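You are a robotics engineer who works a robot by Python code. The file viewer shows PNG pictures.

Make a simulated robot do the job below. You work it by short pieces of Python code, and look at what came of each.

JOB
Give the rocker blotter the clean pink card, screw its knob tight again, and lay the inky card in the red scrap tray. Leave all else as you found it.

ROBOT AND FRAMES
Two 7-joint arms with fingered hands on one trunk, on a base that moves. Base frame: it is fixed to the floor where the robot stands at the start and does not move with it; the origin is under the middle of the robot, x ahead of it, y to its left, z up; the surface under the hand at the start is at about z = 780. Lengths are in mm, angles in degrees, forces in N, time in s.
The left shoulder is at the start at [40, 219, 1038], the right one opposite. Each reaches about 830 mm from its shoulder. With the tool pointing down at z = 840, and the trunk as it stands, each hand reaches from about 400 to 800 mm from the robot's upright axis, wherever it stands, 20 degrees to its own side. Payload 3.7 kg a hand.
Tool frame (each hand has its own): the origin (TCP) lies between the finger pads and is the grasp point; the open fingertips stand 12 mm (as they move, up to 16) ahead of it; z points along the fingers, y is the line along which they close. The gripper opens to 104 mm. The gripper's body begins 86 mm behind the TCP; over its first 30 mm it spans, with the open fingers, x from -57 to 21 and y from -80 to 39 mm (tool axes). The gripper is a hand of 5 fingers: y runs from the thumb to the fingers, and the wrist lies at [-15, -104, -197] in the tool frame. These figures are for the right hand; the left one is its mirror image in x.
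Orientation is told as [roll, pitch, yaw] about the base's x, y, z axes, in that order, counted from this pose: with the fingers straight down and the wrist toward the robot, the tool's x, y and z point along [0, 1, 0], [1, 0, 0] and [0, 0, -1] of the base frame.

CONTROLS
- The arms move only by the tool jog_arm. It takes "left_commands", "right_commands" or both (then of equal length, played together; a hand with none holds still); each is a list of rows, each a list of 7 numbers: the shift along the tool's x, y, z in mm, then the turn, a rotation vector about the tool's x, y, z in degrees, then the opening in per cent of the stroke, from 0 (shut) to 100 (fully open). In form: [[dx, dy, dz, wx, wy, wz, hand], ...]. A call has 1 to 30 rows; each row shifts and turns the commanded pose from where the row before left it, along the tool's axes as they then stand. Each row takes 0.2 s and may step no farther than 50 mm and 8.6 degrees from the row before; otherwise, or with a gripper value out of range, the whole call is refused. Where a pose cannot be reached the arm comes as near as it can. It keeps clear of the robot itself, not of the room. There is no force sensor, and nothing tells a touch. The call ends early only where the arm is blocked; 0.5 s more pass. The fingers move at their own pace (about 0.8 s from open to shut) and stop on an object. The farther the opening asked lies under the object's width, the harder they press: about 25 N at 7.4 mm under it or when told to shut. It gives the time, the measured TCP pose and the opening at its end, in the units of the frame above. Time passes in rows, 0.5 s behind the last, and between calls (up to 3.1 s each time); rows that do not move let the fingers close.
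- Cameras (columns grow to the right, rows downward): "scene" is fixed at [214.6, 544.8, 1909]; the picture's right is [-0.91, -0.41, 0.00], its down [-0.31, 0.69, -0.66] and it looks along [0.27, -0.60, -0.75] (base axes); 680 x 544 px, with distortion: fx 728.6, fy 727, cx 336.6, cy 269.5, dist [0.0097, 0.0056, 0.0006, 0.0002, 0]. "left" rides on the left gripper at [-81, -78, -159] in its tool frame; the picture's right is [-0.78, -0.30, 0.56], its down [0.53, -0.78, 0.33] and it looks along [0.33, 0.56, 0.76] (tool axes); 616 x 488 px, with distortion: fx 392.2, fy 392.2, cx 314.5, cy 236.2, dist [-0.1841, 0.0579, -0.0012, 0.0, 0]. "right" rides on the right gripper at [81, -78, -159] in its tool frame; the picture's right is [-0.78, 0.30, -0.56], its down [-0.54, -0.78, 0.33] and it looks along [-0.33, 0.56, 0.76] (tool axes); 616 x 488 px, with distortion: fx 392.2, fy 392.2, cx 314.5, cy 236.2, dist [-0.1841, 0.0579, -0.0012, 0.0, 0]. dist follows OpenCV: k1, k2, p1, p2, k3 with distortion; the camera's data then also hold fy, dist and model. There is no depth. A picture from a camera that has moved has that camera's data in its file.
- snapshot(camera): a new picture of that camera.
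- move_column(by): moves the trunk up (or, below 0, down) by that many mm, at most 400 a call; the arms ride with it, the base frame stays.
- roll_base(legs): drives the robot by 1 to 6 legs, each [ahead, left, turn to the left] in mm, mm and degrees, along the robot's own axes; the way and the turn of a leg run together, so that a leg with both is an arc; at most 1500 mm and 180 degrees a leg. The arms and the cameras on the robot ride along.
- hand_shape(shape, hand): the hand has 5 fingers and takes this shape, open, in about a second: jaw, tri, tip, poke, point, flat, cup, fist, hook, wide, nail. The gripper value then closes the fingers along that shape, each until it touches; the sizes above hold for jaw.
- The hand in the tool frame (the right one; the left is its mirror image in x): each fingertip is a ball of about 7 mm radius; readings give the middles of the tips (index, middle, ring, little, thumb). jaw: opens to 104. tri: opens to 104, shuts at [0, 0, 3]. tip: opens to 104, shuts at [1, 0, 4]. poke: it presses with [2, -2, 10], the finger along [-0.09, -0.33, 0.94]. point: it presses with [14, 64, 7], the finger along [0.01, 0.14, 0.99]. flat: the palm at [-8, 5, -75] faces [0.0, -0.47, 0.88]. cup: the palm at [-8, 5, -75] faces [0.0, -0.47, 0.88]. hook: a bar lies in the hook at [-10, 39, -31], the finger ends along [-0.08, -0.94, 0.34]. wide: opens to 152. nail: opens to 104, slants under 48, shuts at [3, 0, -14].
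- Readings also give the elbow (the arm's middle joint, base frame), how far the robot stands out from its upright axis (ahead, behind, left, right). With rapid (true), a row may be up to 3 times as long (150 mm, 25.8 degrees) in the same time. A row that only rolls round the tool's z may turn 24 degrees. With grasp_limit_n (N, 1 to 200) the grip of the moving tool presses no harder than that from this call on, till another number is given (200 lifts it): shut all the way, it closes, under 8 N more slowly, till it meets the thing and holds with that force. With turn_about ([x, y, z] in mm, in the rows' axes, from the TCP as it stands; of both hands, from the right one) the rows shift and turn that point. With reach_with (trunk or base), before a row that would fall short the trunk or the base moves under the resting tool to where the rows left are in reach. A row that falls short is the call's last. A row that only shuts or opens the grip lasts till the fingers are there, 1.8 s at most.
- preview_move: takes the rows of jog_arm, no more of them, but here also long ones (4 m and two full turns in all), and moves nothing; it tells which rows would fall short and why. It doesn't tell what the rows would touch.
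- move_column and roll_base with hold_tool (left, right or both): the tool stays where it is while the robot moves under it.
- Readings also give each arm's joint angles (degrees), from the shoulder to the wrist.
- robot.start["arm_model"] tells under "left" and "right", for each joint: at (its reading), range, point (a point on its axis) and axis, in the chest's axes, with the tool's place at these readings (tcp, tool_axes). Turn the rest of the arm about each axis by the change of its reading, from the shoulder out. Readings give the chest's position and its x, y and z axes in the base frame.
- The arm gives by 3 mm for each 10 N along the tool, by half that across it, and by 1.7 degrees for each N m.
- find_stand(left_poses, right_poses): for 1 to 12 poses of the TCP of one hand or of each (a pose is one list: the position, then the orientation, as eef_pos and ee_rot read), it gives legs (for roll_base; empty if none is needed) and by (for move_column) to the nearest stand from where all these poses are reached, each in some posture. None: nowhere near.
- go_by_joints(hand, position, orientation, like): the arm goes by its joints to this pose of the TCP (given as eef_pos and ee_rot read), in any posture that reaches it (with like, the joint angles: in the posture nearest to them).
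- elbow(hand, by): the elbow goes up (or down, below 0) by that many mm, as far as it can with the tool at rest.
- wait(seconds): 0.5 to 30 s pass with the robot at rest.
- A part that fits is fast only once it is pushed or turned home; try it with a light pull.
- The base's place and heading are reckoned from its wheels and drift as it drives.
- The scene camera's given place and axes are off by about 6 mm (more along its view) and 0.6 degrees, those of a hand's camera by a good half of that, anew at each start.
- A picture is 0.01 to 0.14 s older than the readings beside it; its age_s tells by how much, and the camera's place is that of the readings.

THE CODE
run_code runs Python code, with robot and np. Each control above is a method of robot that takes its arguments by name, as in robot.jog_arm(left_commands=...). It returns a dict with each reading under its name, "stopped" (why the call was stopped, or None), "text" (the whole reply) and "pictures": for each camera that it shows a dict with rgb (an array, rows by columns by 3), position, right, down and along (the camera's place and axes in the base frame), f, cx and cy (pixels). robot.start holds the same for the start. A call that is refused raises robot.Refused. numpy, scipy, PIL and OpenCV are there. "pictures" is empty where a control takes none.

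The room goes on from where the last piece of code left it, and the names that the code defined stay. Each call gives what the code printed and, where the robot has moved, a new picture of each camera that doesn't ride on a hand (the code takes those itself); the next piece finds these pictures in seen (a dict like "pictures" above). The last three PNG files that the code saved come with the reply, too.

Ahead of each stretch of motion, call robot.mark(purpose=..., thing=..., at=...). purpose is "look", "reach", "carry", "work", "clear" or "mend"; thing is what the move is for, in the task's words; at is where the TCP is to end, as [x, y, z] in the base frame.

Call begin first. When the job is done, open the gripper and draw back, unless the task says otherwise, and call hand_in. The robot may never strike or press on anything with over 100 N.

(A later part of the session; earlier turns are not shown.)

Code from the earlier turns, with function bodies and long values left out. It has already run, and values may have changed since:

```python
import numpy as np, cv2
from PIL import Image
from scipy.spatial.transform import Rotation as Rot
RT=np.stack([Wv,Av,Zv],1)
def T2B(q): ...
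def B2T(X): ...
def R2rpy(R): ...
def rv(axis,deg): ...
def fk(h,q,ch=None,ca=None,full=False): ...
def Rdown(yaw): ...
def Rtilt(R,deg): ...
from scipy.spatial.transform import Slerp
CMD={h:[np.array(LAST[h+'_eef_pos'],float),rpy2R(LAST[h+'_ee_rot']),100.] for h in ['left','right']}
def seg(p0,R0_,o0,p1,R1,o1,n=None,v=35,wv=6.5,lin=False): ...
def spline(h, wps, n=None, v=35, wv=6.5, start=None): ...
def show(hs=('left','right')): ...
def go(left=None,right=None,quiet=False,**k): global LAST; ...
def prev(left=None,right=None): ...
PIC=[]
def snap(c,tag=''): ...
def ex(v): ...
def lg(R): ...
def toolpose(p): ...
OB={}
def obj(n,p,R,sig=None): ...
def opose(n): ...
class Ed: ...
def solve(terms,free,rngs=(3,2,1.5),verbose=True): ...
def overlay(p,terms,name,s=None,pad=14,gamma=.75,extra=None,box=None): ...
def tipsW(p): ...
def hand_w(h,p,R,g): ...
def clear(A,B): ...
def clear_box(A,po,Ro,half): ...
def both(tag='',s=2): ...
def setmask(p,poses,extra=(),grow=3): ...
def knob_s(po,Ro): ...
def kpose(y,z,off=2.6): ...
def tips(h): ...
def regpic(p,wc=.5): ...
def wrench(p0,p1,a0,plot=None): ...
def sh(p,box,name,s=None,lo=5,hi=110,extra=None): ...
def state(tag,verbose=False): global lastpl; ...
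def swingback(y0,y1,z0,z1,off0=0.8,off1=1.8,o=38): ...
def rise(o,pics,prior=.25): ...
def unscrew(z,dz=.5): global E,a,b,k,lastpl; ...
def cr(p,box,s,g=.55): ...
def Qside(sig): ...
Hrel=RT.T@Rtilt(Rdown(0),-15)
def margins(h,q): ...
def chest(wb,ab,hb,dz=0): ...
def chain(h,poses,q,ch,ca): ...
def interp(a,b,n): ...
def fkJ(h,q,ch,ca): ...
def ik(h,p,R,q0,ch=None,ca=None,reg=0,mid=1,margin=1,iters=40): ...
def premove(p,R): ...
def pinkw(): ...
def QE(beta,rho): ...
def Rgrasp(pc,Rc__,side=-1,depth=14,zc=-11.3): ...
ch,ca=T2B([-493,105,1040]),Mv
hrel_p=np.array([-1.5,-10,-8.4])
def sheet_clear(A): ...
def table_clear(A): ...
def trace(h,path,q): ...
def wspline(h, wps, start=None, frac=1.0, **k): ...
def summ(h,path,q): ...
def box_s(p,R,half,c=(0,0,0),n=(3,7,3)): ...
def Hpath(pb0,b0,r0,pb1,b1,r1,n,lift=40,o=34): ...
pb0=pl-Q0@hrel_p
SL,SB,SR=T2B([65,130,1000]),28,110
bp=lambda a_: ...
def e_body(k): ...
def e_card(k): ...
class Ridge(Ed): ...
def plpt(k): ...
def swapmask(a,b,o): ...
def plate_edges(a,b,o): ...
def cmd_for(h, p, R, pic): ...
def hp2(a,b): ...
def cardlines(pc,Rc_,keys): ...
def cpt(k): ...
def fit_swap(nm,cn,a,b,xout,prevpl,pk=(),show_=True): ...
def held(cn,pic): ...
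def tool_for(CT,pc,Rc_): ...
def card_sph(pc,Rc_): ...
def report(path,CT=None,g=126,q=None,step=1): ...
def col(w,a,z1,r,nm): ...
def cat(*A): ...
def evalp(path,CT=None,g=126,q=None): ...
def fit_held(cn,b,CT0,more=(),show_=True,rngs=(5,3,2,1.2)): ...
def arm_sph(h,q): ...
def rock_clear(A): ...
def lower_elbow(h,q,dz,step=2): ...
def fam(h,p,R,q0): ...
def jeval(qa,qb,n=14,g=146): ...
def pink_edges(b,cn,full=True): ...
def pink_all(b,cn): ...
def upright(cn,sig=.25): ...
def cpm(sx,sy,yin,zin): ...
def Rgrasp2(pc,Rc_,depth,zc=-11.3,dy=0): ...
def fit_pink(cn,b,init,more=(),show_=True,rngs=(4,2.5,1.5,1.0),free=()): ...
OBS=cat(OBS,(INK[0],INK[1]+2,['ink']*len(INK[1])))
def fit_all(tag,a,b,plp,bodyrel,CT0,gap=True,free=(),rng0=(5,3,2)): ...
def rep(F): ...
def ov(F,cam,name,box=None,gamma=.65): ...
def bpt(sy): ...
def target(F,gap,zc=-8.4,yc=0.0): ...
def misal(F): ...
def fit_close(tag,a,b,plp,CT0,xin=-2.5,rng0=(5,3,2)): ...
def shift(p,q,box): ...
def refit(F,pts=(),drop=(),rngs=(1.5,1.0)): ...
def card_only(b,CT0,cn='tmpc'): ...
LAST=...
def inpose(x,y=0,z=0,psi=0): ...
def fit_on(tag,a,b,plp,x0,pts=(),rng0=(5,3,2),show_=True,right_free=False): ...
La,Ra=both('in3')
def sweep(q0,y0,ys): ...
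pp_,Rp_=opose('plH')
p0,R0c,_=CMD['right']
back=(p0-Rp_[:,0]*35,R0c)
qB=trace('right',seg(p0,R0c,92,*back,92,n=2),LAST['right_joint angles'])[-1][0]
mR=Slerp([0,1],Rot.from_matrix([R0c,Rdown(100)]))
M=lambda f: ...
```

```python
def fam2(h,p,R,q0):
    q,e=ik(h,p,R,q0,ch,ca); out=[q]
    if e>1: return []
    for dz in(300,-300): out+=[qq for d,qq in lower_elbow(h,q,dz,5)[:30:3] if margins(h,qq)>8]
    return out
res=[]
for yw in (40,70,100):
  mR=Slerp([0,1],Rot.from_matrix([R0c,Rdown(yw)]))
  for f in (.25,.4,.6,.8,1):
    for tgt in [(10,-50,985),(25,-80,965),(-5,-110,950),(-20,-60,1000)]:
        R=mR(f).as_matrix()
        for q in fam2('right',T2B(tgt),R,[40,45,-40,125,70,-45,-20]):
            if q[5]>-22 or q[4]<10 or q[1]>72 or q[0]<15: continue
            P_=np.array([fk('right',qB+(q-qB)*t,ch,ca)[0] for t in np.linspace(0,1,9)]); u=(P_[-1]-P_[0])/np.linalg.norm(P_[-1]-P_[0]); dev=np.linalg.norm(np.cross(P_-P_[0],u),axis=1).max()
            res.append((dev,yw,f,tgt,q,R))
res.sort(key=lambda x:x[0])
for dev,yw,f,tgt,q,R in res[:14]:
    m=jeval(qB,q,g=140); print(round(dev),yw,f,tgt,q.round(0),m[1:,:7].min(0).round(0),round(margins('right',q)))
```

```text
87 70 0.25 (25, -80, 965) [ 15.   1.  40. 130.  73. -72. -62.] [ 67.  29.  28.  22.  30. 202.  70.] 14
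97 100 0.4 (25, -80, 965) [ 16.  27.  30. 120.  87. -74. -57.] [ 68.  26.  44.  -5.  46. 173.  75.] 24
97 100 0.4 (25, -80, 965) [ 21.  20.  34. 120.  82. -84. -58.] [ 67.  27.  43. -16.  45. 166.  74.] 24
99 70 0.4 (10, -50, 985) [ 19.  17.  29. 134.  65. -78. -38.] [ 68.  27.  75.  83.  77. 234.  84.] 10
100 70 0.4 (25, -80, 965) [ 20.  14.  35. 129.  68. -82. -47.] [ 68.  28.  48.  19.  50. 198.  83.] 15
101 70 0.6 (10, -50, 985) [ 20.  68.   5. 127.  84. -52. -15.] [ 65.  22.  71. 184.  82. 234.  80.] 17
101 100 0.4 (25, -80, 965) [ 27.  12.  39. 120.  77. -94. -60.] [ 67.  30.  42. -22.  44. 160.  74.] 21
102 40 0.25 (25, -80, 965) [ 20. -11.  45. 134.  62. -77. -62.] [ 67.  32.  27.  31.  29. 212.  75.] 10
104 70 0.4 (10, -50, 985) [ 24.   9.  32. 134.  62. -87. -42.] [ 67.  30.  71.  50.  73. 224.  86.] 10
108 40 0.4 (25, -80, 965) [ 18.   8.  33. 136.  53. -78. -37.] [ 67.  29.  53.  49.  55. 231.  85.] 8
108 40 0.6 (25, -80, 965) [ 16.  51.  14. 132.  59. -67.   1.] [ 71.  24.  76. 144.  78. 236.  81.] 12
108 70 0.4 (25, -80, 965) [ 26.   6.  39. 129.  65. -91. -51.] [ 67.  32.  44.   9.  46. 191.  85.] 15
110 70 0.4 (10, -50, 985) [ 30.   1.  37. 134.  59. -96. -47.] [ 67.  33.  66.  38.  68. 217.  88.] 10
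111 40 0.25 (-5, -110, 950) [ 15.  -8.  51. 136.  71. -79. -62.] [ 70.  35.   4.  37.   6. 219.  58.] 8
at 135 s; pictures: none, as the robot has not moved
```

```python
# left: back to the table
tpL,tRL=toolpose(La); PH=(tRL.T@(pp_-tpL),tRL.T@Rp_)
cL=La['cmd']['left']
Rend=RT@PH[1].T; pend=T2B([5.2,2,823.2])-Rend@PH[0]
Hend=cmd_for('left',pend,Rend,La); print('left end',B2T(Hend[0]),lg(Rdown(0).T@Hend[1]))
nL=22
fw=Hpath(pb0,0,0,SL,28,110,nL); fw=[(pb0+QE(0,0)@hrel_p,QE(0,0)@Hrel,34)]+fw
print('start mismatch',fw[-1][0]-CMD['left'][0],lg(fw[-1][1].T@CMD['left'][1]),'end',B2T(fw[0][0]))
HOV=8
dR=lg(fw[0][1].T@Hend[1]); dp=Hend[0]+[0,0,HOV]-fw[0][0]
Lpath=[(p+dp*t,R@ex(dR*t),34) for (p,R,o),t in zip(fw[::-1][1:],np.arange(1,nL+1)/nL)]
print('max step',max(np.linalg.norm(a[0]-b[0]) for a,b in zip(Lpath[1:],Lpath[:-1])),max(np.linalg.norm(lg(a[1].T@b[1])) for a,b in zip(Lpath[1:],Lpath[:-1])))
trl=trace('left',Lpath,LAST['left_joint angles'])
for (p,R,o),(q,e) in list(zip(Lpath,trl))[::2]+[(Lpath[-1],trl[-1])]:
    pl_,Rl_=p+R@PH[0],R@PH[1]; cs=card_sph(pl_-Rl_[:,2]*8,Rl_)
    print(B2T(pl_).round(0),'slide tilt %.1f'%np.degrees(np.arcsin(Rl_[2,0])),'low',cs[0][:,2].min().round(0),'obs',clear(cat(cs,hand_w('left',p,R,44)),OBS),q.round(0),round(e,1))
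mR=Slerp([0,1],Rot.from_matrix([R0c,Rdown(100)])); res=[]
for f in (.08,.15,.22,.3):
    for tgt in [(12,-20,990),(20,-40,985),(25,-60,985)]:
        R=mR(f).as_matrix()
        for q in fam2('right',T2B(tgt),R,[10,10,-5,125,50,-25,-55]):
            if not -40<q[5]<-16 or q[4]<10 or q[1]>60: continue
            P_=np.array([fk('right',qB+(q-qB)*t,ch,ca)[0] for t in np.linspace(0,1,9)]); u=(P_[-1]-P_[0])/np.linalg.norm(P_[-1]-P_[0]); dev=np.linalg.norm(np.cross(P_-P_[0],u),axis=1).max()
            res.append((dev,f,tgt,q,R))
res.sort(key=lambda x:x[0])
for dev,f,tgt,q,R in res[:8]:
    m=jeval(qB,q,g=140); print(round(dev),f,tgt,q.round(0),m[1:,:7].min(0).round(0),round(margins('right',q)))
```

```text
left end [  4.34  -9.58 806.63] [ -0.25 -14.47   1.65]
start mismatch [0. 0. 0.] [0. 0. 0.] end [  3.45  -8.06 806.65]
max step 19.051548283202514 6.891524223652087
[ 58. 132. 994.] slide tilt -1.8 low 935.0 obs (np.float64(105.4), 'wrist', 'washer') [ 25.  -7. -31.  96.  -4.  -5. 122.] 0.0
[ 53. 122. 988.] slide tilt -1.8 low 926.0 obs (np.float64(122.9), 'card', 'washer') [ 27.  -2. -34.  99.   7. -14. 112.] 0.0
[ 48. 111. 981.] slide tilt -1.7 low 916.0 obs (np.float64(114.2), 'card', 'washer') [ 32.   2. -37. 102.  14. -25. 106.] 0.0
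[ 42.  97. 973.] slide tilt -1.5 low 905.0 obs (np.float64(107.5), 'card', 'washer') [ 38.   5. -41. 104.  19. -37. 102.] 0.0
[ 36.  82. 963.] slide tilt -1.3 low 895.0 obs (np.float64(103.5), 'card', 'washer') [ 45.   7. -46. 105.  25. -48.  99.] 0.0
[ 29.  66. 951.] slide tilt -1.0 low 886.0 obs (np.float64(97.5), 'card', 'washer') [ 54.   8. -52. 103.  30. -57.  95.] 0.0
[ 23.  49. 937.] slide tilt -0.7 low 879.0 obs (np.float64(77.1), 'card', 'pencil') [ 63.   7. -59. 100.  36. -65.  92.] 0.0
[ 16.  33. 920.] slide tilt -0.4 low 870.0 obs (np.float64(58.9), 'card', 'pencil') [ 72.   4. -67.  95.  41. -69.  90.] 0.0
[ 10.  18. 899.] slide tilt -0.1 low 854.0 obs (np.float64(51.0), 'card', 'pencil') [ 80.  -0. -76.  90.  47. -72.  88.] 0.0
[  5.   4. 876.] slide tilt 0.1 low 832.0 obs (np.float64(46.0), 'card', 'ink') [ 85.  -6. -84.  84.  50. -73.  85.] 0.0
[  4.   1. 850.] slide tilt 0.1 low 806.0 obs (np.float64(39.2), 'card', 'washer') [ 84.  -7. -87.  83.  49. -72.  85.] 0.0
[  4.   1. 831.] slide tilt 0.2 low 787.0 obs (np.float64(30.2), 'card', 'washer') [ 82.  -7. -88.  82.  47. -71.  86.] 0.0
31 0.15 (12, -20, 990) [ -4.  34.  12. 134.  72. -18. -49.] [ 53.  25.  60. 198.  83. 253.  76.] 10
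31 0.22 (20, -40, 985) [ -6.  47.  14. 130.  86. -18. -52.] [ 48.  23.  50. 182.  73. 241.  71.] 14
32 0.15 (20, -40, 985) [ -5.  35.  15. 131.  87. -19. -62.] [ 50.  23.  48. 186.  69. 239.  72.] 13
36 0.15 (12, -20, 990) [ -3.  32.  13. 134.  73. -21. -51.] [ 54.  25.  57. 198.  81. 250.  76.] 10
37 0.15 (20, -40, 985) [ -4.  32.  16. 131.  86. -22. -62.] [ 52.  24.  46. 186.  67. 236.  73.] 13
38 0.22 (12, -20, 990) [ -2.  44.  12. 133.  72. -21. -40.] [ 53.  25.  61. 192.  82. 252.  76.] 11
38 0.3 (20, -40, 985) [ -5.  58.  14. 129.  92. -20. -49.] [ 46.  22.  47. 176.  72. 237.  70.] 15
40 0.15 (12, -20, 990) [ -2.  29.  14. 134.  74. -24. -54.] [ 56.  26.  55. 198.  79. 247.  77.] 10
at 135 s; pictures: none, as the robot has not moved
```

```python
def lsph(p,R,g=44):
    pl_,Rl_=p+R@PH[0],R@PH[1]; return cat(hand_w('left',p,R,g),card_sph(pl_-Rl_[:,2]*8,Rl_),card_sph(pl_,Rl_))
for dev,f,tgt,q,R in [res[i] for i in (1,2,4)]:
  for wt,wy in [((40,-105,925),110),((45,-95,930),130)]:
    st=(T2B(tgt),R,60); Wt=(T2B(wt),Rdown(wy),60); m2=Slerp([0,1],Rot.from_matrix([R,Wt[1]]))
    Rpath=spline('right',[(T2B([45,-85,965]),m2(.4).as_matrix(),60),Wt],start=st,n=nL-4); Rpath+=[Rpath[-1]]*4
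    trq=trace('right',Rpath,q); qs=np.array([x for x,e in trq])
    cl=[clear(hand_w('right',p,R_,104),lsph(*Lpath[min(i+1,nL-1)][:2]))[0] for i,(p,R_,o) in enumerate(Rpath)]
    print(f,tgt,wt,wy,'j2max',qs[:,1].max().round(0),'j6max',qs[:,5].max().round(0),qs[-1].round(0),'err',max(e for x,e in trq).round(1),'clr',min(cl),'obs',min(clear(hand_w('right',p,R_,104),OBS)[0] for p,R_,o in Rpath),'sheet',min(sheet_clear(cat(hand_w('right',p,R_,104),arm_sph('right',x))) for (p,R_,o),x in zip(Rpath,qs)))
```

```text
0.22 (20, -40, 985) (40, -105, 925) 110 j2max 61.0 j6max -22.0 [ 95.  58. -82.  73. 126. -96. -77.] err 0.0 clr 5.7 obs 60.0 sheet 86.0
0.22 (20, -40, 985) (45, -95, 930) 130 j2max 59.0 j6max -22.0 [ 104.   48.  -99.   62.  134. -104.  -98.] err 0.0 clr 2.8 obs 78.1 sheet 79.0
0.15 (20, -40, 985) (40, -105, 925) 110 j2max 61.0 j6max -22.0 [ 95.  58. -82.  73. 126. -96. -77.] err 0.0 clr 5.9 obs 60.0 sheet 86.0
0.15 (20, -40, 985) (45, -95, 930) 130 j2max 59.0 j6max -23.0 [ 104.   48.  -99.   62.  134. -104.  -98.] err 0.0 clr 4.0 obs 78.1 sheet 80.0
0.15 (20, -40, 985) (40, -105, 925) 110 j2max 61.0 j6max -26.0 [ 95.  58. -82.  73. 126. -96. -77.] err 0.0 clr 5.9 obs 60.0 sheet 86.0
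0.15 (20, -40, 985) (45, -95, 930) 130 j2max 59.0 j6max -26.0 [ 104.   48.  -99.   62.  134. -104.  -98.] err 0.0 clr 4.0 obs 78.1 sheet 80.0
at 135 s; pictures: none, as the robot has not moved
```

```python
dev,f,tgt,q,R=res[2]
def Rp_wait(st,wt=(32,-125,925),wy=115):
    Wt=(T2B(wt),Rdown(wy),40); m2=Slerp([0,1],Rot.from_matrix([st[1],Wt[1]]))
    P_=spline('right',[(T2B([40,-95,965]),m2(.4).as_matrix(),50),Wt],start=st,n=nL-4); return P_+[P_[-1]]*4
def chk(Rpath,q):
    trq=trace('right',Rpath,q); qs=np.array([x for x,e in trq]); H_=[hand_w('right',p,R_,1.04*o) for p,R_,o in Rpath]
    cl=[clear(H_[i],lsph(*Lpath[min(i+1,nL-1)][:2]))[0] for i in range(len(H_))]
    print('j2max',qs[:,1].max().round(0),'j6max',qs[:,5].max().round(0),qs[-1].round(0),'err',max(e for x,e in trq).round(1),'clr',min(cl),'obs',min(clear(h,OBS)[0] for h in H_),'sheet',min(sheet_clear(cat(h,arm_sph('right',x))) for h,x in zip(H_,qs)))
    return min(cl)
cl=chk(Rp_wait((T2B(tgt),R,100)),q)
if cl>25:
    robot.mark(purpose='clear',thing='pink card',at=T2B(tgt).tolist())
    go(right=seg(p0,R0c,92,*back,92,n=2))
    m=jeval(np.array(LAST['right_joint angles']),q,g=140); print(m[1:,:7].min(0).round(0))
    if m[1:,:7].min()>15:
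        r=robot.go_by_joints(hand='right',position=T2B(tgt).tolist(),orientation=list(map(float,R2rpy(R))),like=[float(x) for x in q]); LAST=r
        CMD['right']=[T2B(tgt),R.copy(),92]; print(r['stopped']); show()
        r=robot.hand_shape(shape='jaw',hand='right'); LAST=r; CMD['right'][2]=100; print(r['right_opening'],tips('right'))
        La,Ra=both('cleared')
```

```text
j2max 63.0 j6max -23.0 [ 98.  59. -88.  72. 129. -98. -84.] err 0.0 clr 41.6 obs 65.8 sheet 87.0
right T [  19.38   93.18 1002.8 ] err [-0.16  0.15  0.22] rot err [-0.21  0.04 -0.18] open 139.3 q [4.0, 3.0, -9.4, 129.3, -140.2, 9.8, 126.6]
[ 58.  30.  52. 188.  71. 242.  76.]
None
left T [  66.9   126.17 1011.3 ] err [ 1.12  0.82 -0.97] rot err [-0.    0.22 -0.4 ] open 43.5 q [24.1, -7.9, -29.1, 94.3, -15.1, -1.9, 133.5]
right T [ 20.62 -41.09 983.5 ] err [ 0.62 -1.09 -1.5 ] rot err [ 0.02  0.12 -0.2 ] open 139.3 q [-10.5, 56.4, 6.3, 131.3, 97.1, 5.0, -63.9]
98.8 [[  5.7  59.    1.3]
 [-11.6  61.2   4.3]
 [-27.3  63.8  -2.1]
 [-44.2  58.2 -20.6]
 [ -0.2 -59.9   1. ]]
at 143 s; pictures: scene, l.png, r.png
```

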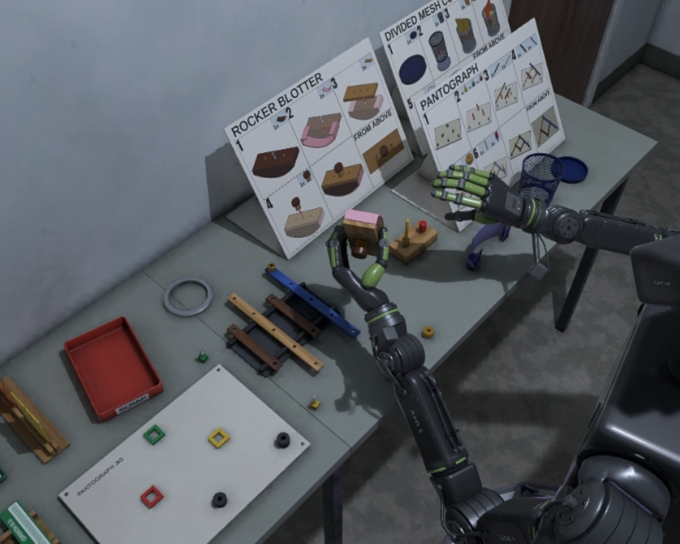

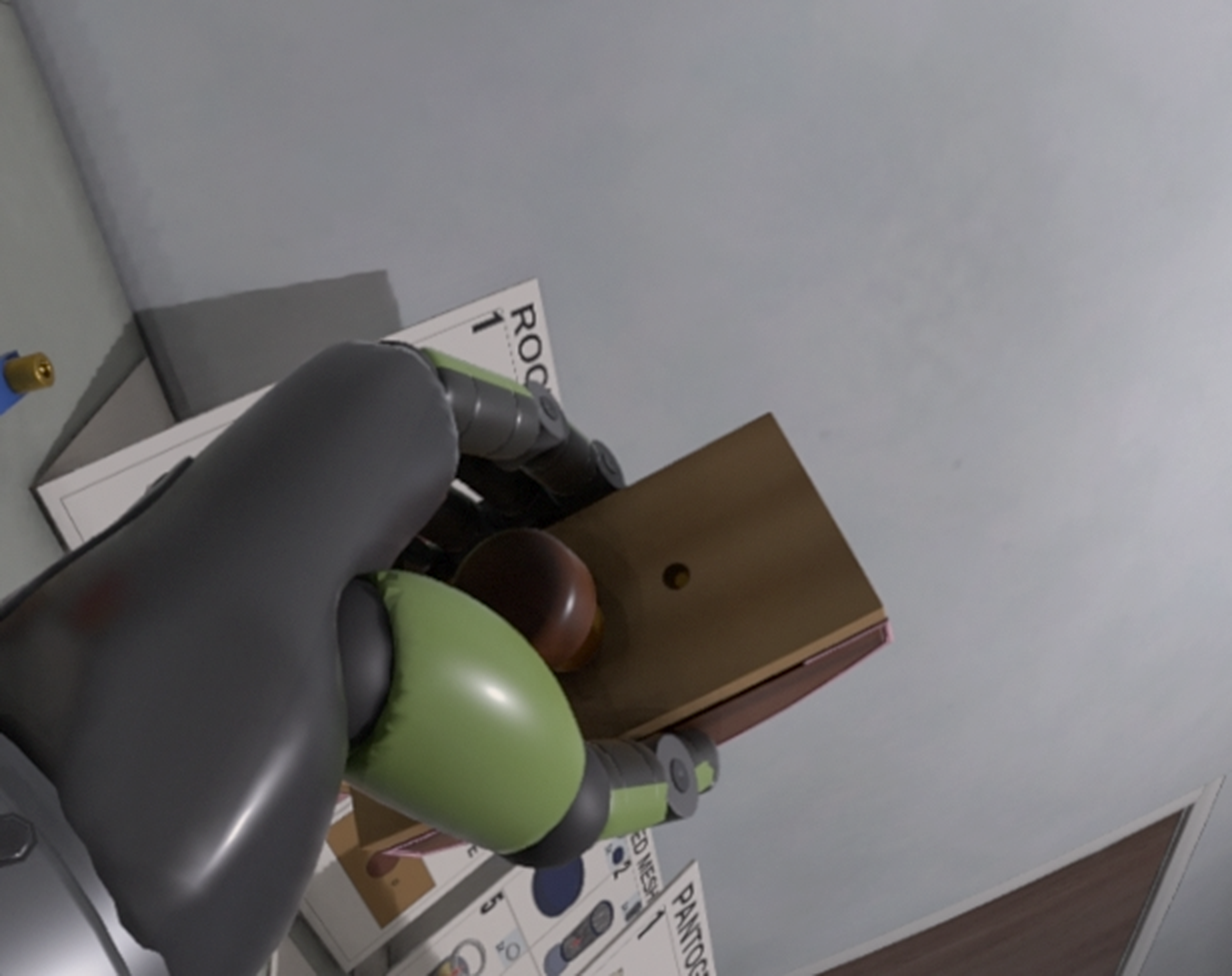

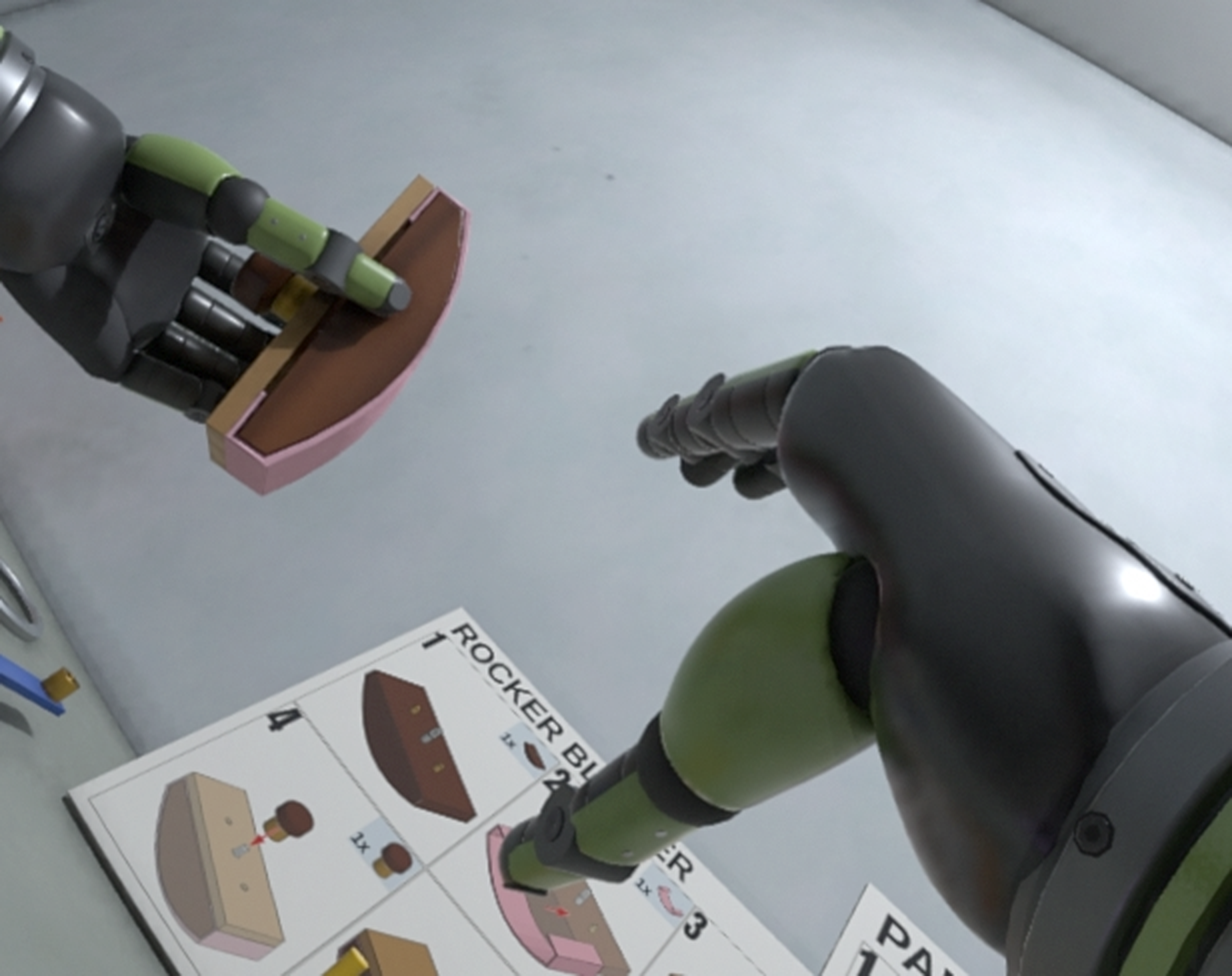

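```python
q=np.array(LAST['right_joint angles']); Rpath=Rp_wait(tuple(CMD['right'])); chk(Rpath,q)
ext=[(*kpose(150,880,1.5),40),(*kpose(195,848,1.5),40),(*kpose(115,848,1.5),40),(*kpose(35,848,1.5),40),(*kpose(115,848,1.5),40),(*kpose(195,848,1.5),40)]
r=prev(right=Rpath+ext)
r=prev(left=Lpath,right=Rpath)
```

```text
j2max 63.0 j6max -12.0 [ 98.  59. -88.  72. 129. -98. -84.] err 0.0 clr 41.6 obs 65.8 sheet 87.0
every row is in reach
right fingertips at the last pose, as now bent (base frame): [[373.0, -354.0, 846.0], [372.0, -337.0, 844.0], [370.0, -321.0, 850.0], [376.0, -304.0, 869.0], [492.0, -355.0, 847.0]]
every row is in reach
left fingertips at the last pose, as now bent (base frame): [[455.0, -377.0, 813.0], [461.0, -362.0, 808.0], [466.0, -346.0, 808.0], [480.0, -332.0, 816.0], [398.0, -349.0, 812.0]]
right fingertips at the last pose, as now bent (base frame): [[405.0, -421.0, 923.0], [422.0, -417.0, 921.0], [437.0, -412.0, 927.0], [455.0, -415.0, 946.0], [425.0, -539.0, 924.0]]
at 143 s; pictures: scene
```

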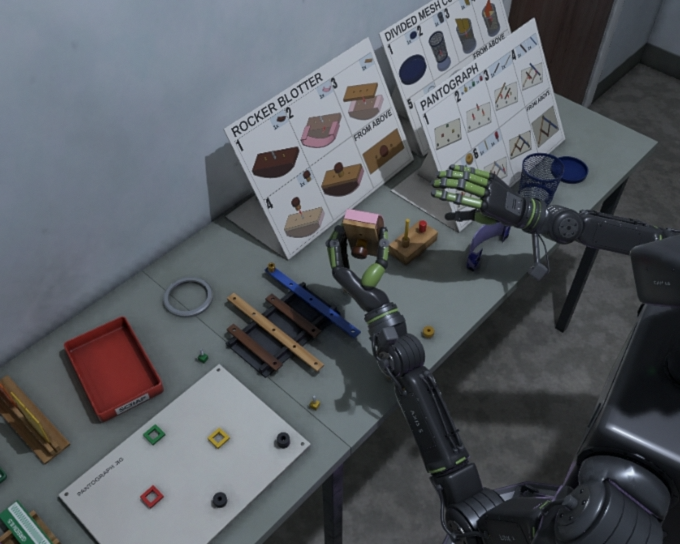

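```python
robot.mark(purpose='carry',thing='rocker blotter',at=Hend[0].tolist())
go(left=Lpath,right=Rpath)
La,Ra=both('overspot')
```

```text
left T [  4.36  -8.98 814.6 ] err [ 0.02  0.6  -0.03] rot err [ 0.06 -0.15 -0.1 ] open 42.9 q [85.3, -5.8, -92.6, 83.9, 49.5, -68.0, 89.1]
right T [  31.17 -125.37  924.9 ] err [-0.83 -0.37 -0.1 ] rot err [ 0.09  0.04 -0.1 ] open 43.0 q [74.7, 53.4, -46.9, 72.9, 110.7, -111.1, -74.9]
at 148 s; pictures: scene, l.png, r.png
```

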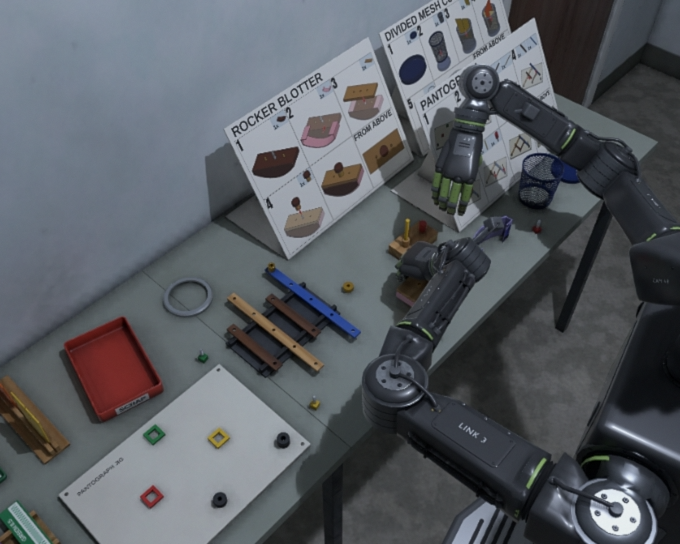

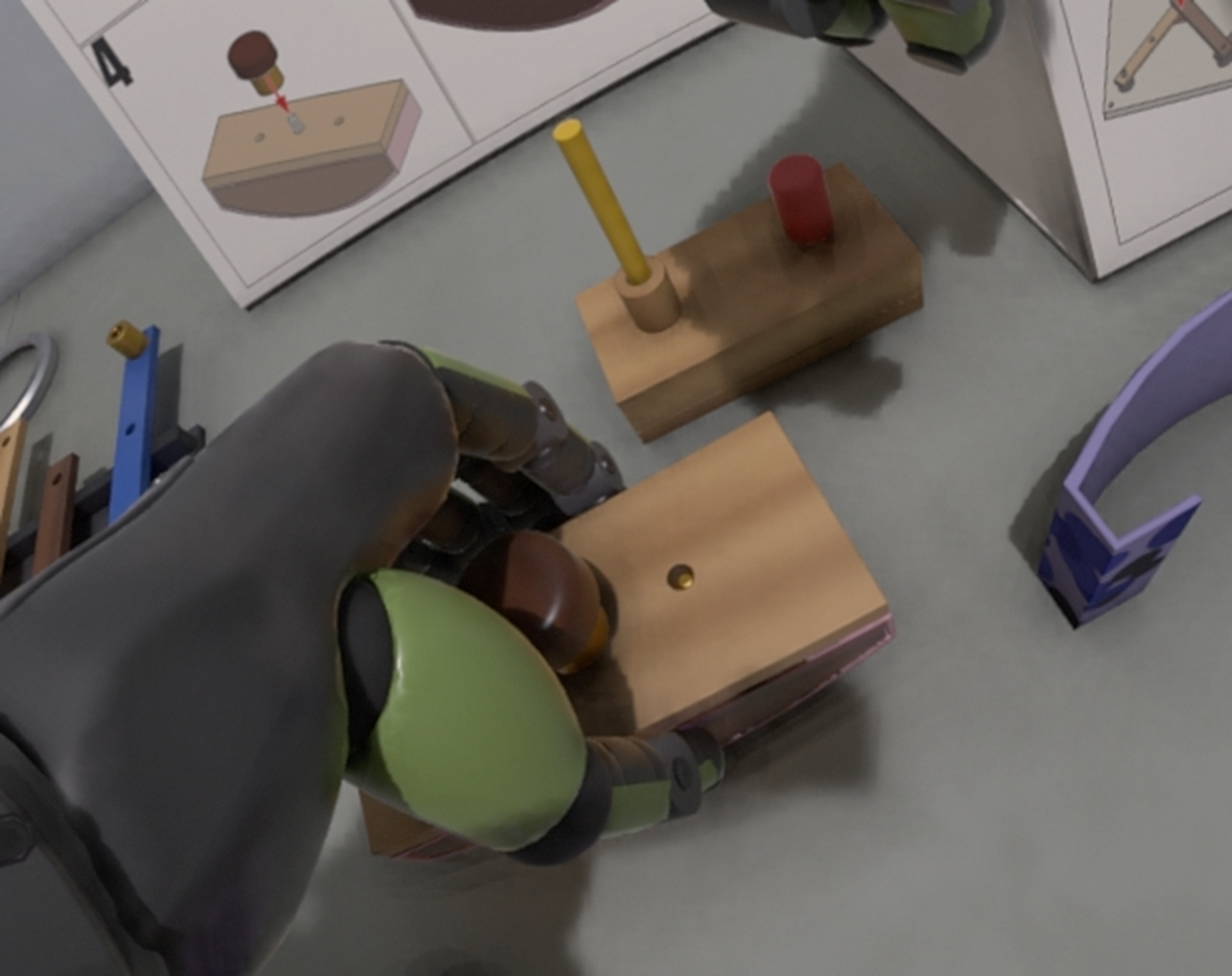

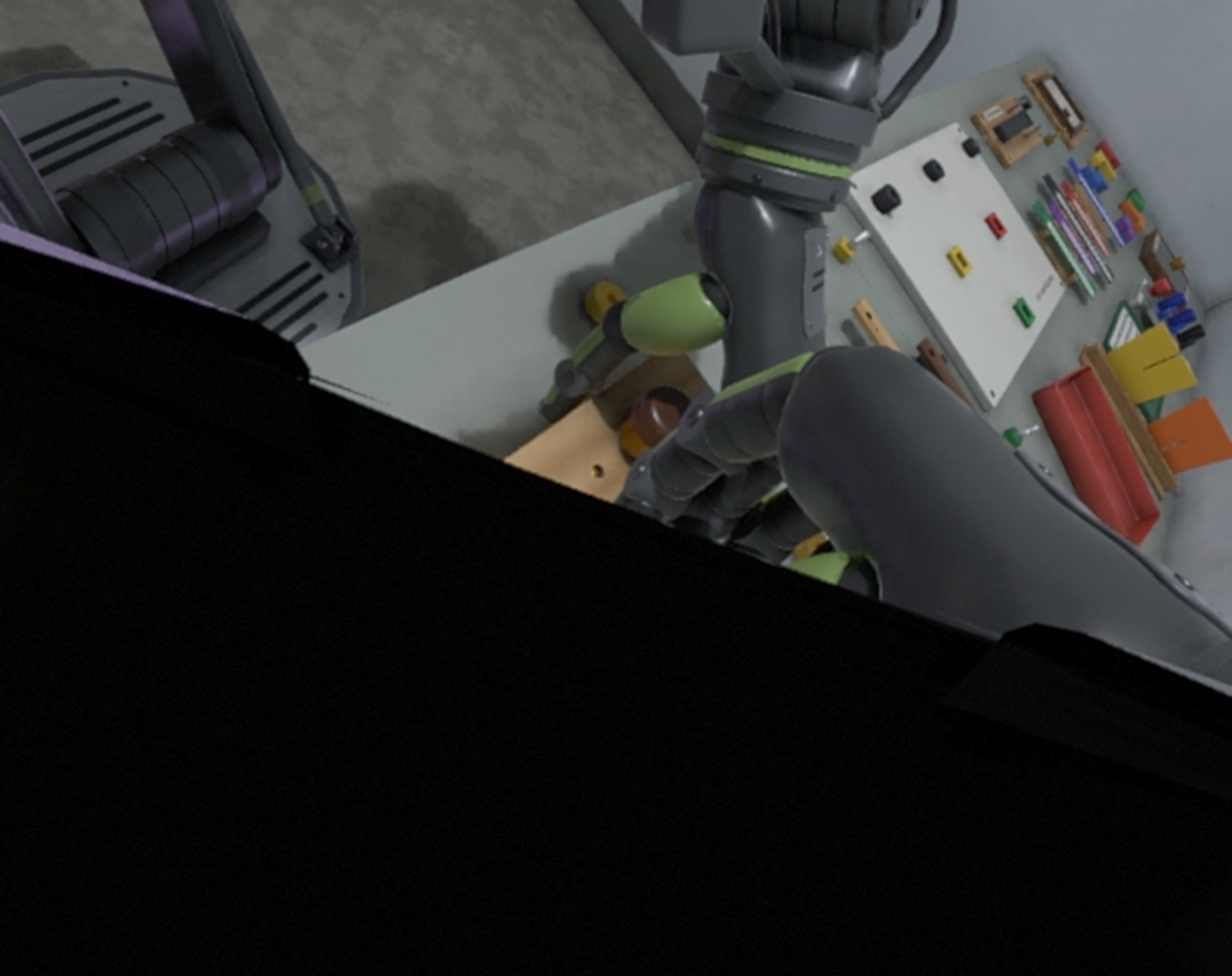

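```python
def fitL(nm,a,init,g=43,keys=None,rngs=(5,3,2,1.2),extra=()):
    obj(nm,*init,[5]*3+[4]*3); setmask(a,{'left':(*toolpose(a),g)},list(knob_s(*init))+list(extra),2)
    E=[Ed(a,nm,'plate',k) for k in (keys or ('tx+','tx-','ty-','ty+','h-','h+'))]
    solve(E,['o_'+nm],rngs); p_,R_=opose(nm); print(nm,B2T(p_),lg(RT.T@R_)); return E
tp,tR=toolpose(La); E=fitL('plI',La,(tp+tR@PH[0],tR@PH[1]),keys=('tx+','tx-','ty-','h-'))
pp_,Rp_=opose('plI'); print('in hand change',PH[1].T@(tR.T@(pp_-tp)-PH[0]),lg(PH[1].T@tR.T@Rp_))
cs=cardlines(pp_+Rp_@[0,0,-7.9],Rp_,['arc:-','tab:--','end:--'])
overlay(La,E,'a.png',extra=cs,box=(170,190,470,450),gamma=.75)
PH2=(tR.T@(pp_-tp),tR.T@Rp_); Rend=RT@PH2[1].T; H2=cmd_for('left',T2B([5.2,2,822.9])-Rend@PH2[0],Rend,La)
print(B2T(H2[0]),lg(CMD['left'][1].T@H2[1]))
```

```text
n 44 median px 0.086 rms 0.143
plI [  2.92   0.74 829.33] [-0.65 -1.03  1.28]
in hand change [-0.75 -0.3  -1.4 ] [-0.71 -0.76  0.89]
[  6.12  -8.18 808.07] [1.34 0.61 0.99]
at 148 s; pictures: a.png
```

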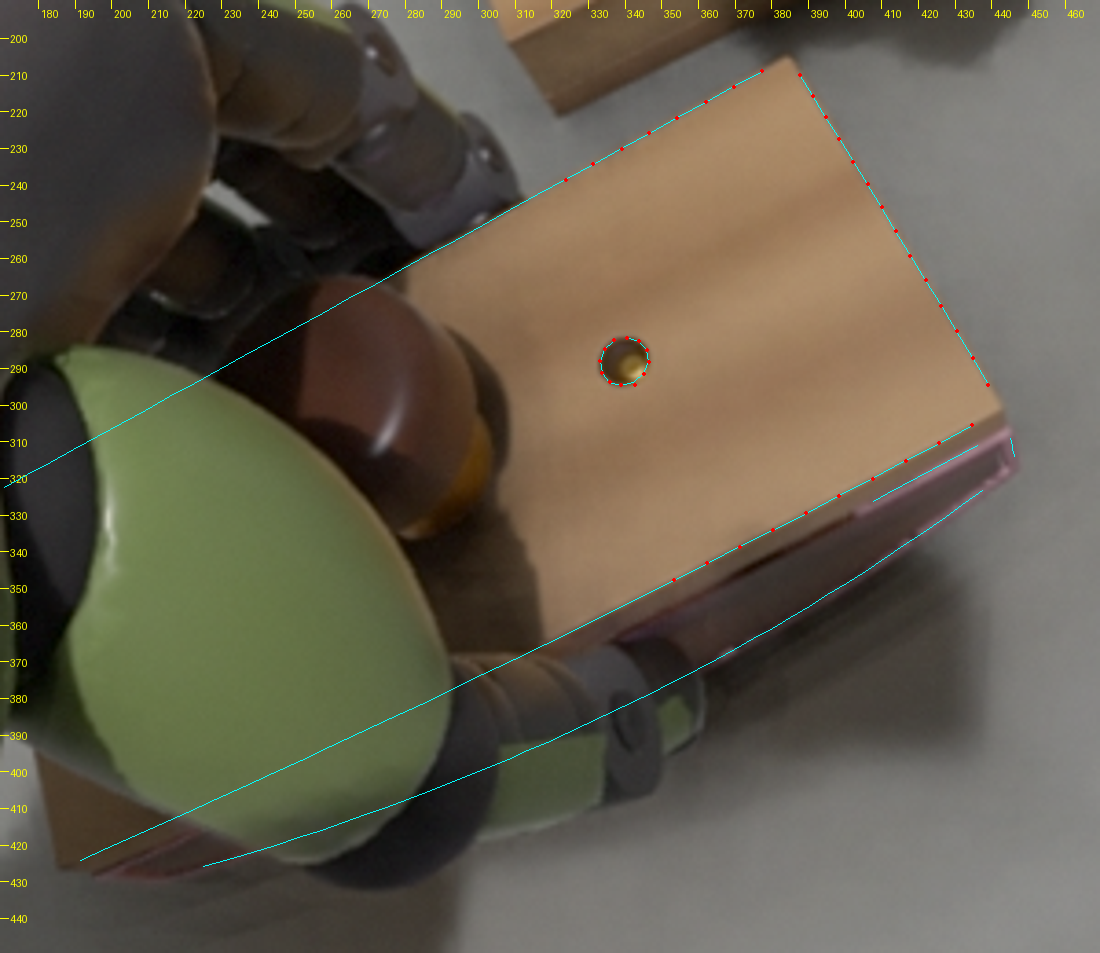

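```python
H2=(H2[0]*[1,1,0]+[0,0,807.4],H2[1])
go(left=seg(*CMD['left'],*H2,34,n=2)+[(*H2,34),(*H2,72)])
RL=Rtilt(Rdown(0),-42); LOW=T2B([4.2,38.5,808.3]); PREL=LOW-RL[:,2]*32
path=seg(*H2,72,PREL,RL,85,n=5)
BOXt=(T2B([5.2,2,801]),RT,[27,64,22]); KN=(np.array([T2B([5.2,2,z]) for z in (830,842)]),np.array([11.,16.]),['knob']*2)
print([(clear_box(hand_w('left',p,R,1.04*o),*BOXt)[0],clear(hand_w('left',p,R,1.04*o),KN)[0]) for p,R,o in [tuple(CMD['left'])]+path],summ('left',path+[(LOW,RL,60)],LAST['left_joint angles']))
robot.mark(purpose='reach',thing='rocker blotter, to hold it',at=LOW.tolist())
go(left=path)
r=robot.hand_shape(shape='tri',hand='left'); LAST=r; CMD['left'][2]=100; print(r['left_opening'],tips('left'))
La,Ra=both('tri')
```

```text
left T [  6.86  -7.31 807.3 ] err [ 0.74  0.87 -0.1 ] rot err [ 0.05 -0.1  -0.22] open 74.8 q [84.9, -5.9, -92.7, 82.3, 51.0, -66.8, 86.1]
[(np.float64(9.0), np.float64(15.7)), (np.float64(10.4), np.float64(18.6)), (np.float64(12.3), np.float64(26.3)), (np.float64(13.9), np.float64(33.7)), (np.float64(14.9), np.float64(41.7)), (np.float64(16.2), np.float64(49.0))] (np.float64(2.4116620165382783e-13), np.float64(20.477648844313997), array([ 62.77,  12.85, -75.25,  96.38,  39.46, -51.9 ,  86.95]))
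left T [  4.21  61.16 832.4 ] err [0.01 1.24 0.32] rot err [ 0.2 -0.1 -0.6] open 88.9 q [74.7, 18.7, -84.7, 100.3, 45.8, -46.4, 94.2]
98.4 [[ -9.6  58.1   2.4]
 [  8.8  59.3   4.1]
 [ 25.2  -6.6 -51.1]
 [ 35.8  -9.1 -56. ]
 [  0.  -59.    2.3]]
at 152 s; pictures: scene, l.png, r.png
```

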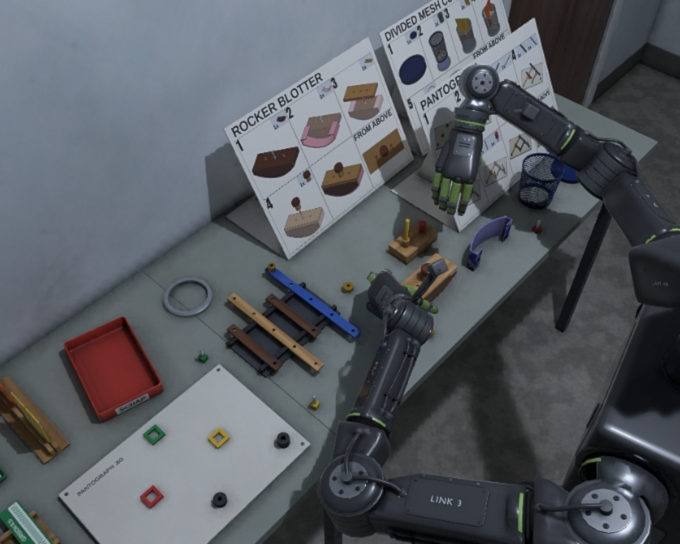

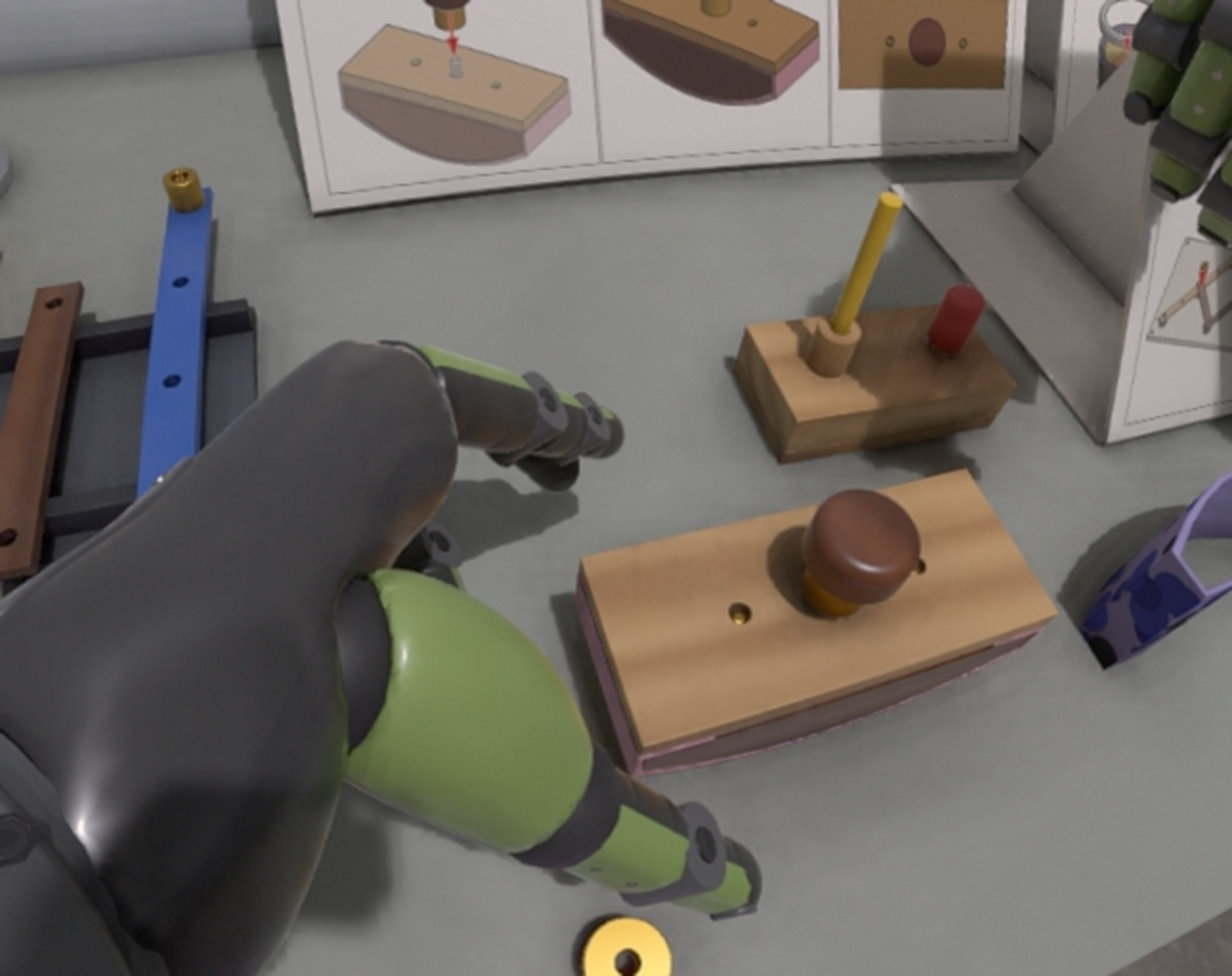

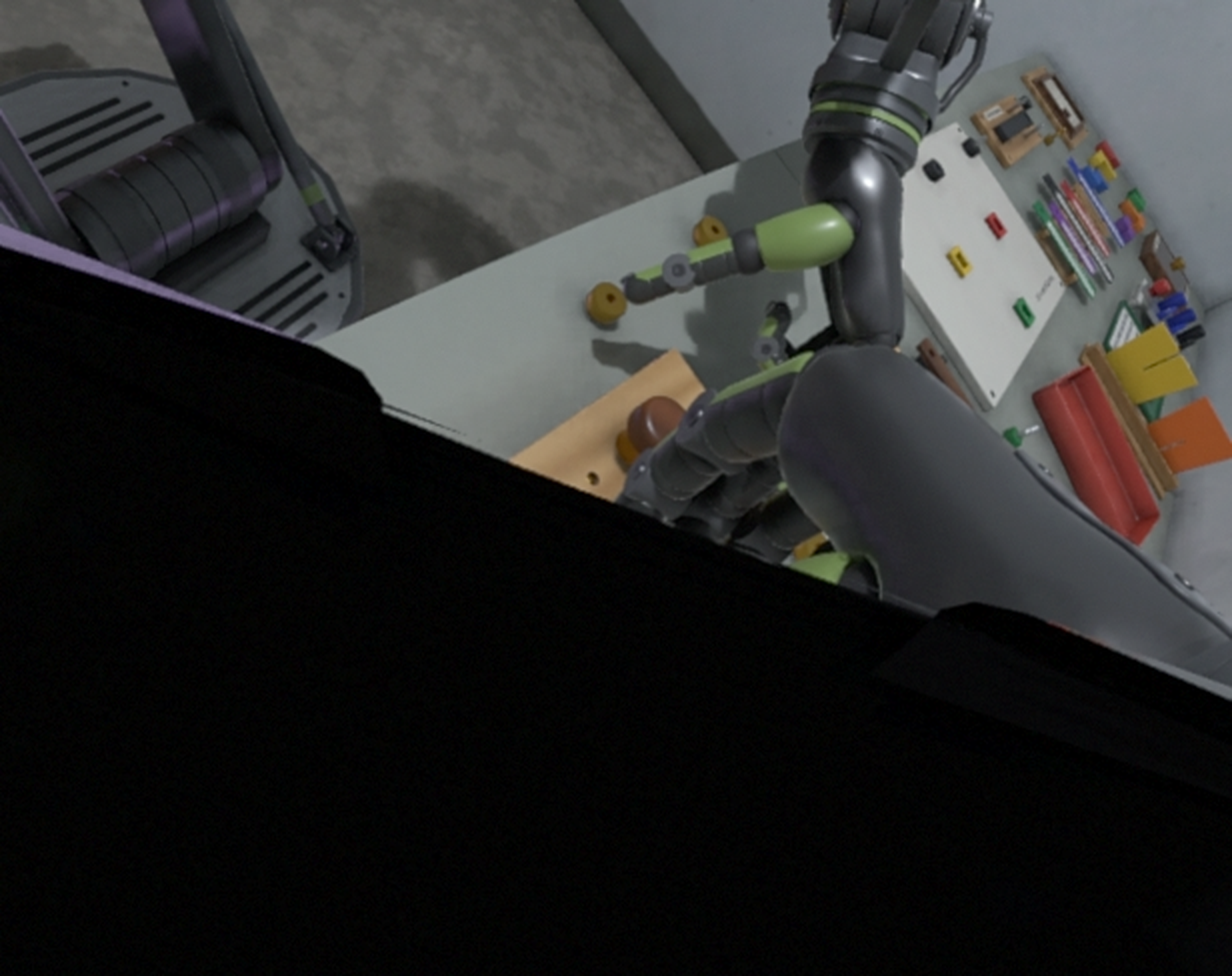

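```python
obj('plJ',T2B([5.2,2,823]),RT,[6]*3+[4]*3); setmask(La,{},knob_s(*opose('plJ')),2)
E=[Ed(La,'plJ','plate',k) for k in ('tx+','tx-','ty-','ty+','h+')]
solve(E,['o_plJ'],(6,4,2,1.2)); pp_,Rp_=opose('plJ'); print(B2T(pp_),lg(RT.T@Rp_))
def card_on(cn,pl,pics_keys,x0=0):
    p_,R_=opose(pl); obj(cn,p_+R_@[x0,0,-7.9],R_,[4,.4,.15,.15,.15,1]); Ec=[]
    for p,keys in pics_keys:
        q=dict(p); Ec+=[Ed(q,cn,'card',k,lo,hi) for k,lo,hi in keys]
    solve(Ec,['o_'+cn],(2.5,1.5,1),verbose=False); pc,Rc_=opose(cn); print('card in plate',R_.T@(pc-p_),lg(R_.T@Rc_),[len(e.idx) for e in Ec]); return Ec
Ec=card_on('cdJ','plJ',[(La,[('arc:-',.05,.95)])])
overlay(La,E,'a.png',extra=cardlines(*opose('cdJ'),['arc:-','end:-+','end:--','cor2:+']),gamma=.75)
yawb=lg(RT.T@Rp_)[2]; Ry=RT@rv([0,0,1],yawb)
RL=Rtilt(Rdown(yawb),-42); LOWt=pp_*[1,1,0]+Ry@[-0.7,36,806.6]
LOWc=cmd_for('left',LOWt,RL,La); print(B2T(LOWc[0]))
go(left=seg(*CMD['left'],*LOWc,62,n=4)+[(*LOWc,62)],grasp_limit_n=7); print(tips('left'))
Lb=snap('left','lowopen'); regpic(Lb); print(((tipsW(Lb)-pp_)@Rp_+[0,0,7.9]).round(1))
g=(255*(Lb['rgb']/255.)**.8).astype(np.uint8); Image.fromarray(g).resize((1232,976),Image.LANCZOS).save('l.png')
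```

```text
n 92 median px 0.054 rms 0.109
[  5.03   1.37 822.78] [-0.15 -0.3  -0.19]
card in plate [ 0.63 -0.06 -7.9 ] [ 0.01  0.06 -0.24] [36]
[  4.34  37.1  806.71]
left T [  2.96  38.29 807.1 ] err [-1.37  1.19  0.39] rot err [-0.07  0.   -0.37] open 61.3 q [71.6, 15.1, -86.1, 97.3, 40.3, -45.4, 97.4]
[[ -9.1  38.3   4.6]
 [  9.   37.6   3.3]
 [ 25.   -6.8 -56. ]
 [ 35.7  -8.2 -63.4]
 [ -0.1 -36.8   2.6]]
[[ 37.2  26.3  -5.6]
 [ 36.4  40.6 -16.8]
 [ -8.   92.1  16.7]
 [ -9.4 105.   15. ]
 [-38.   34.1  -9.7]]
at 153 s; pictures: scene, a.png, l.png
```

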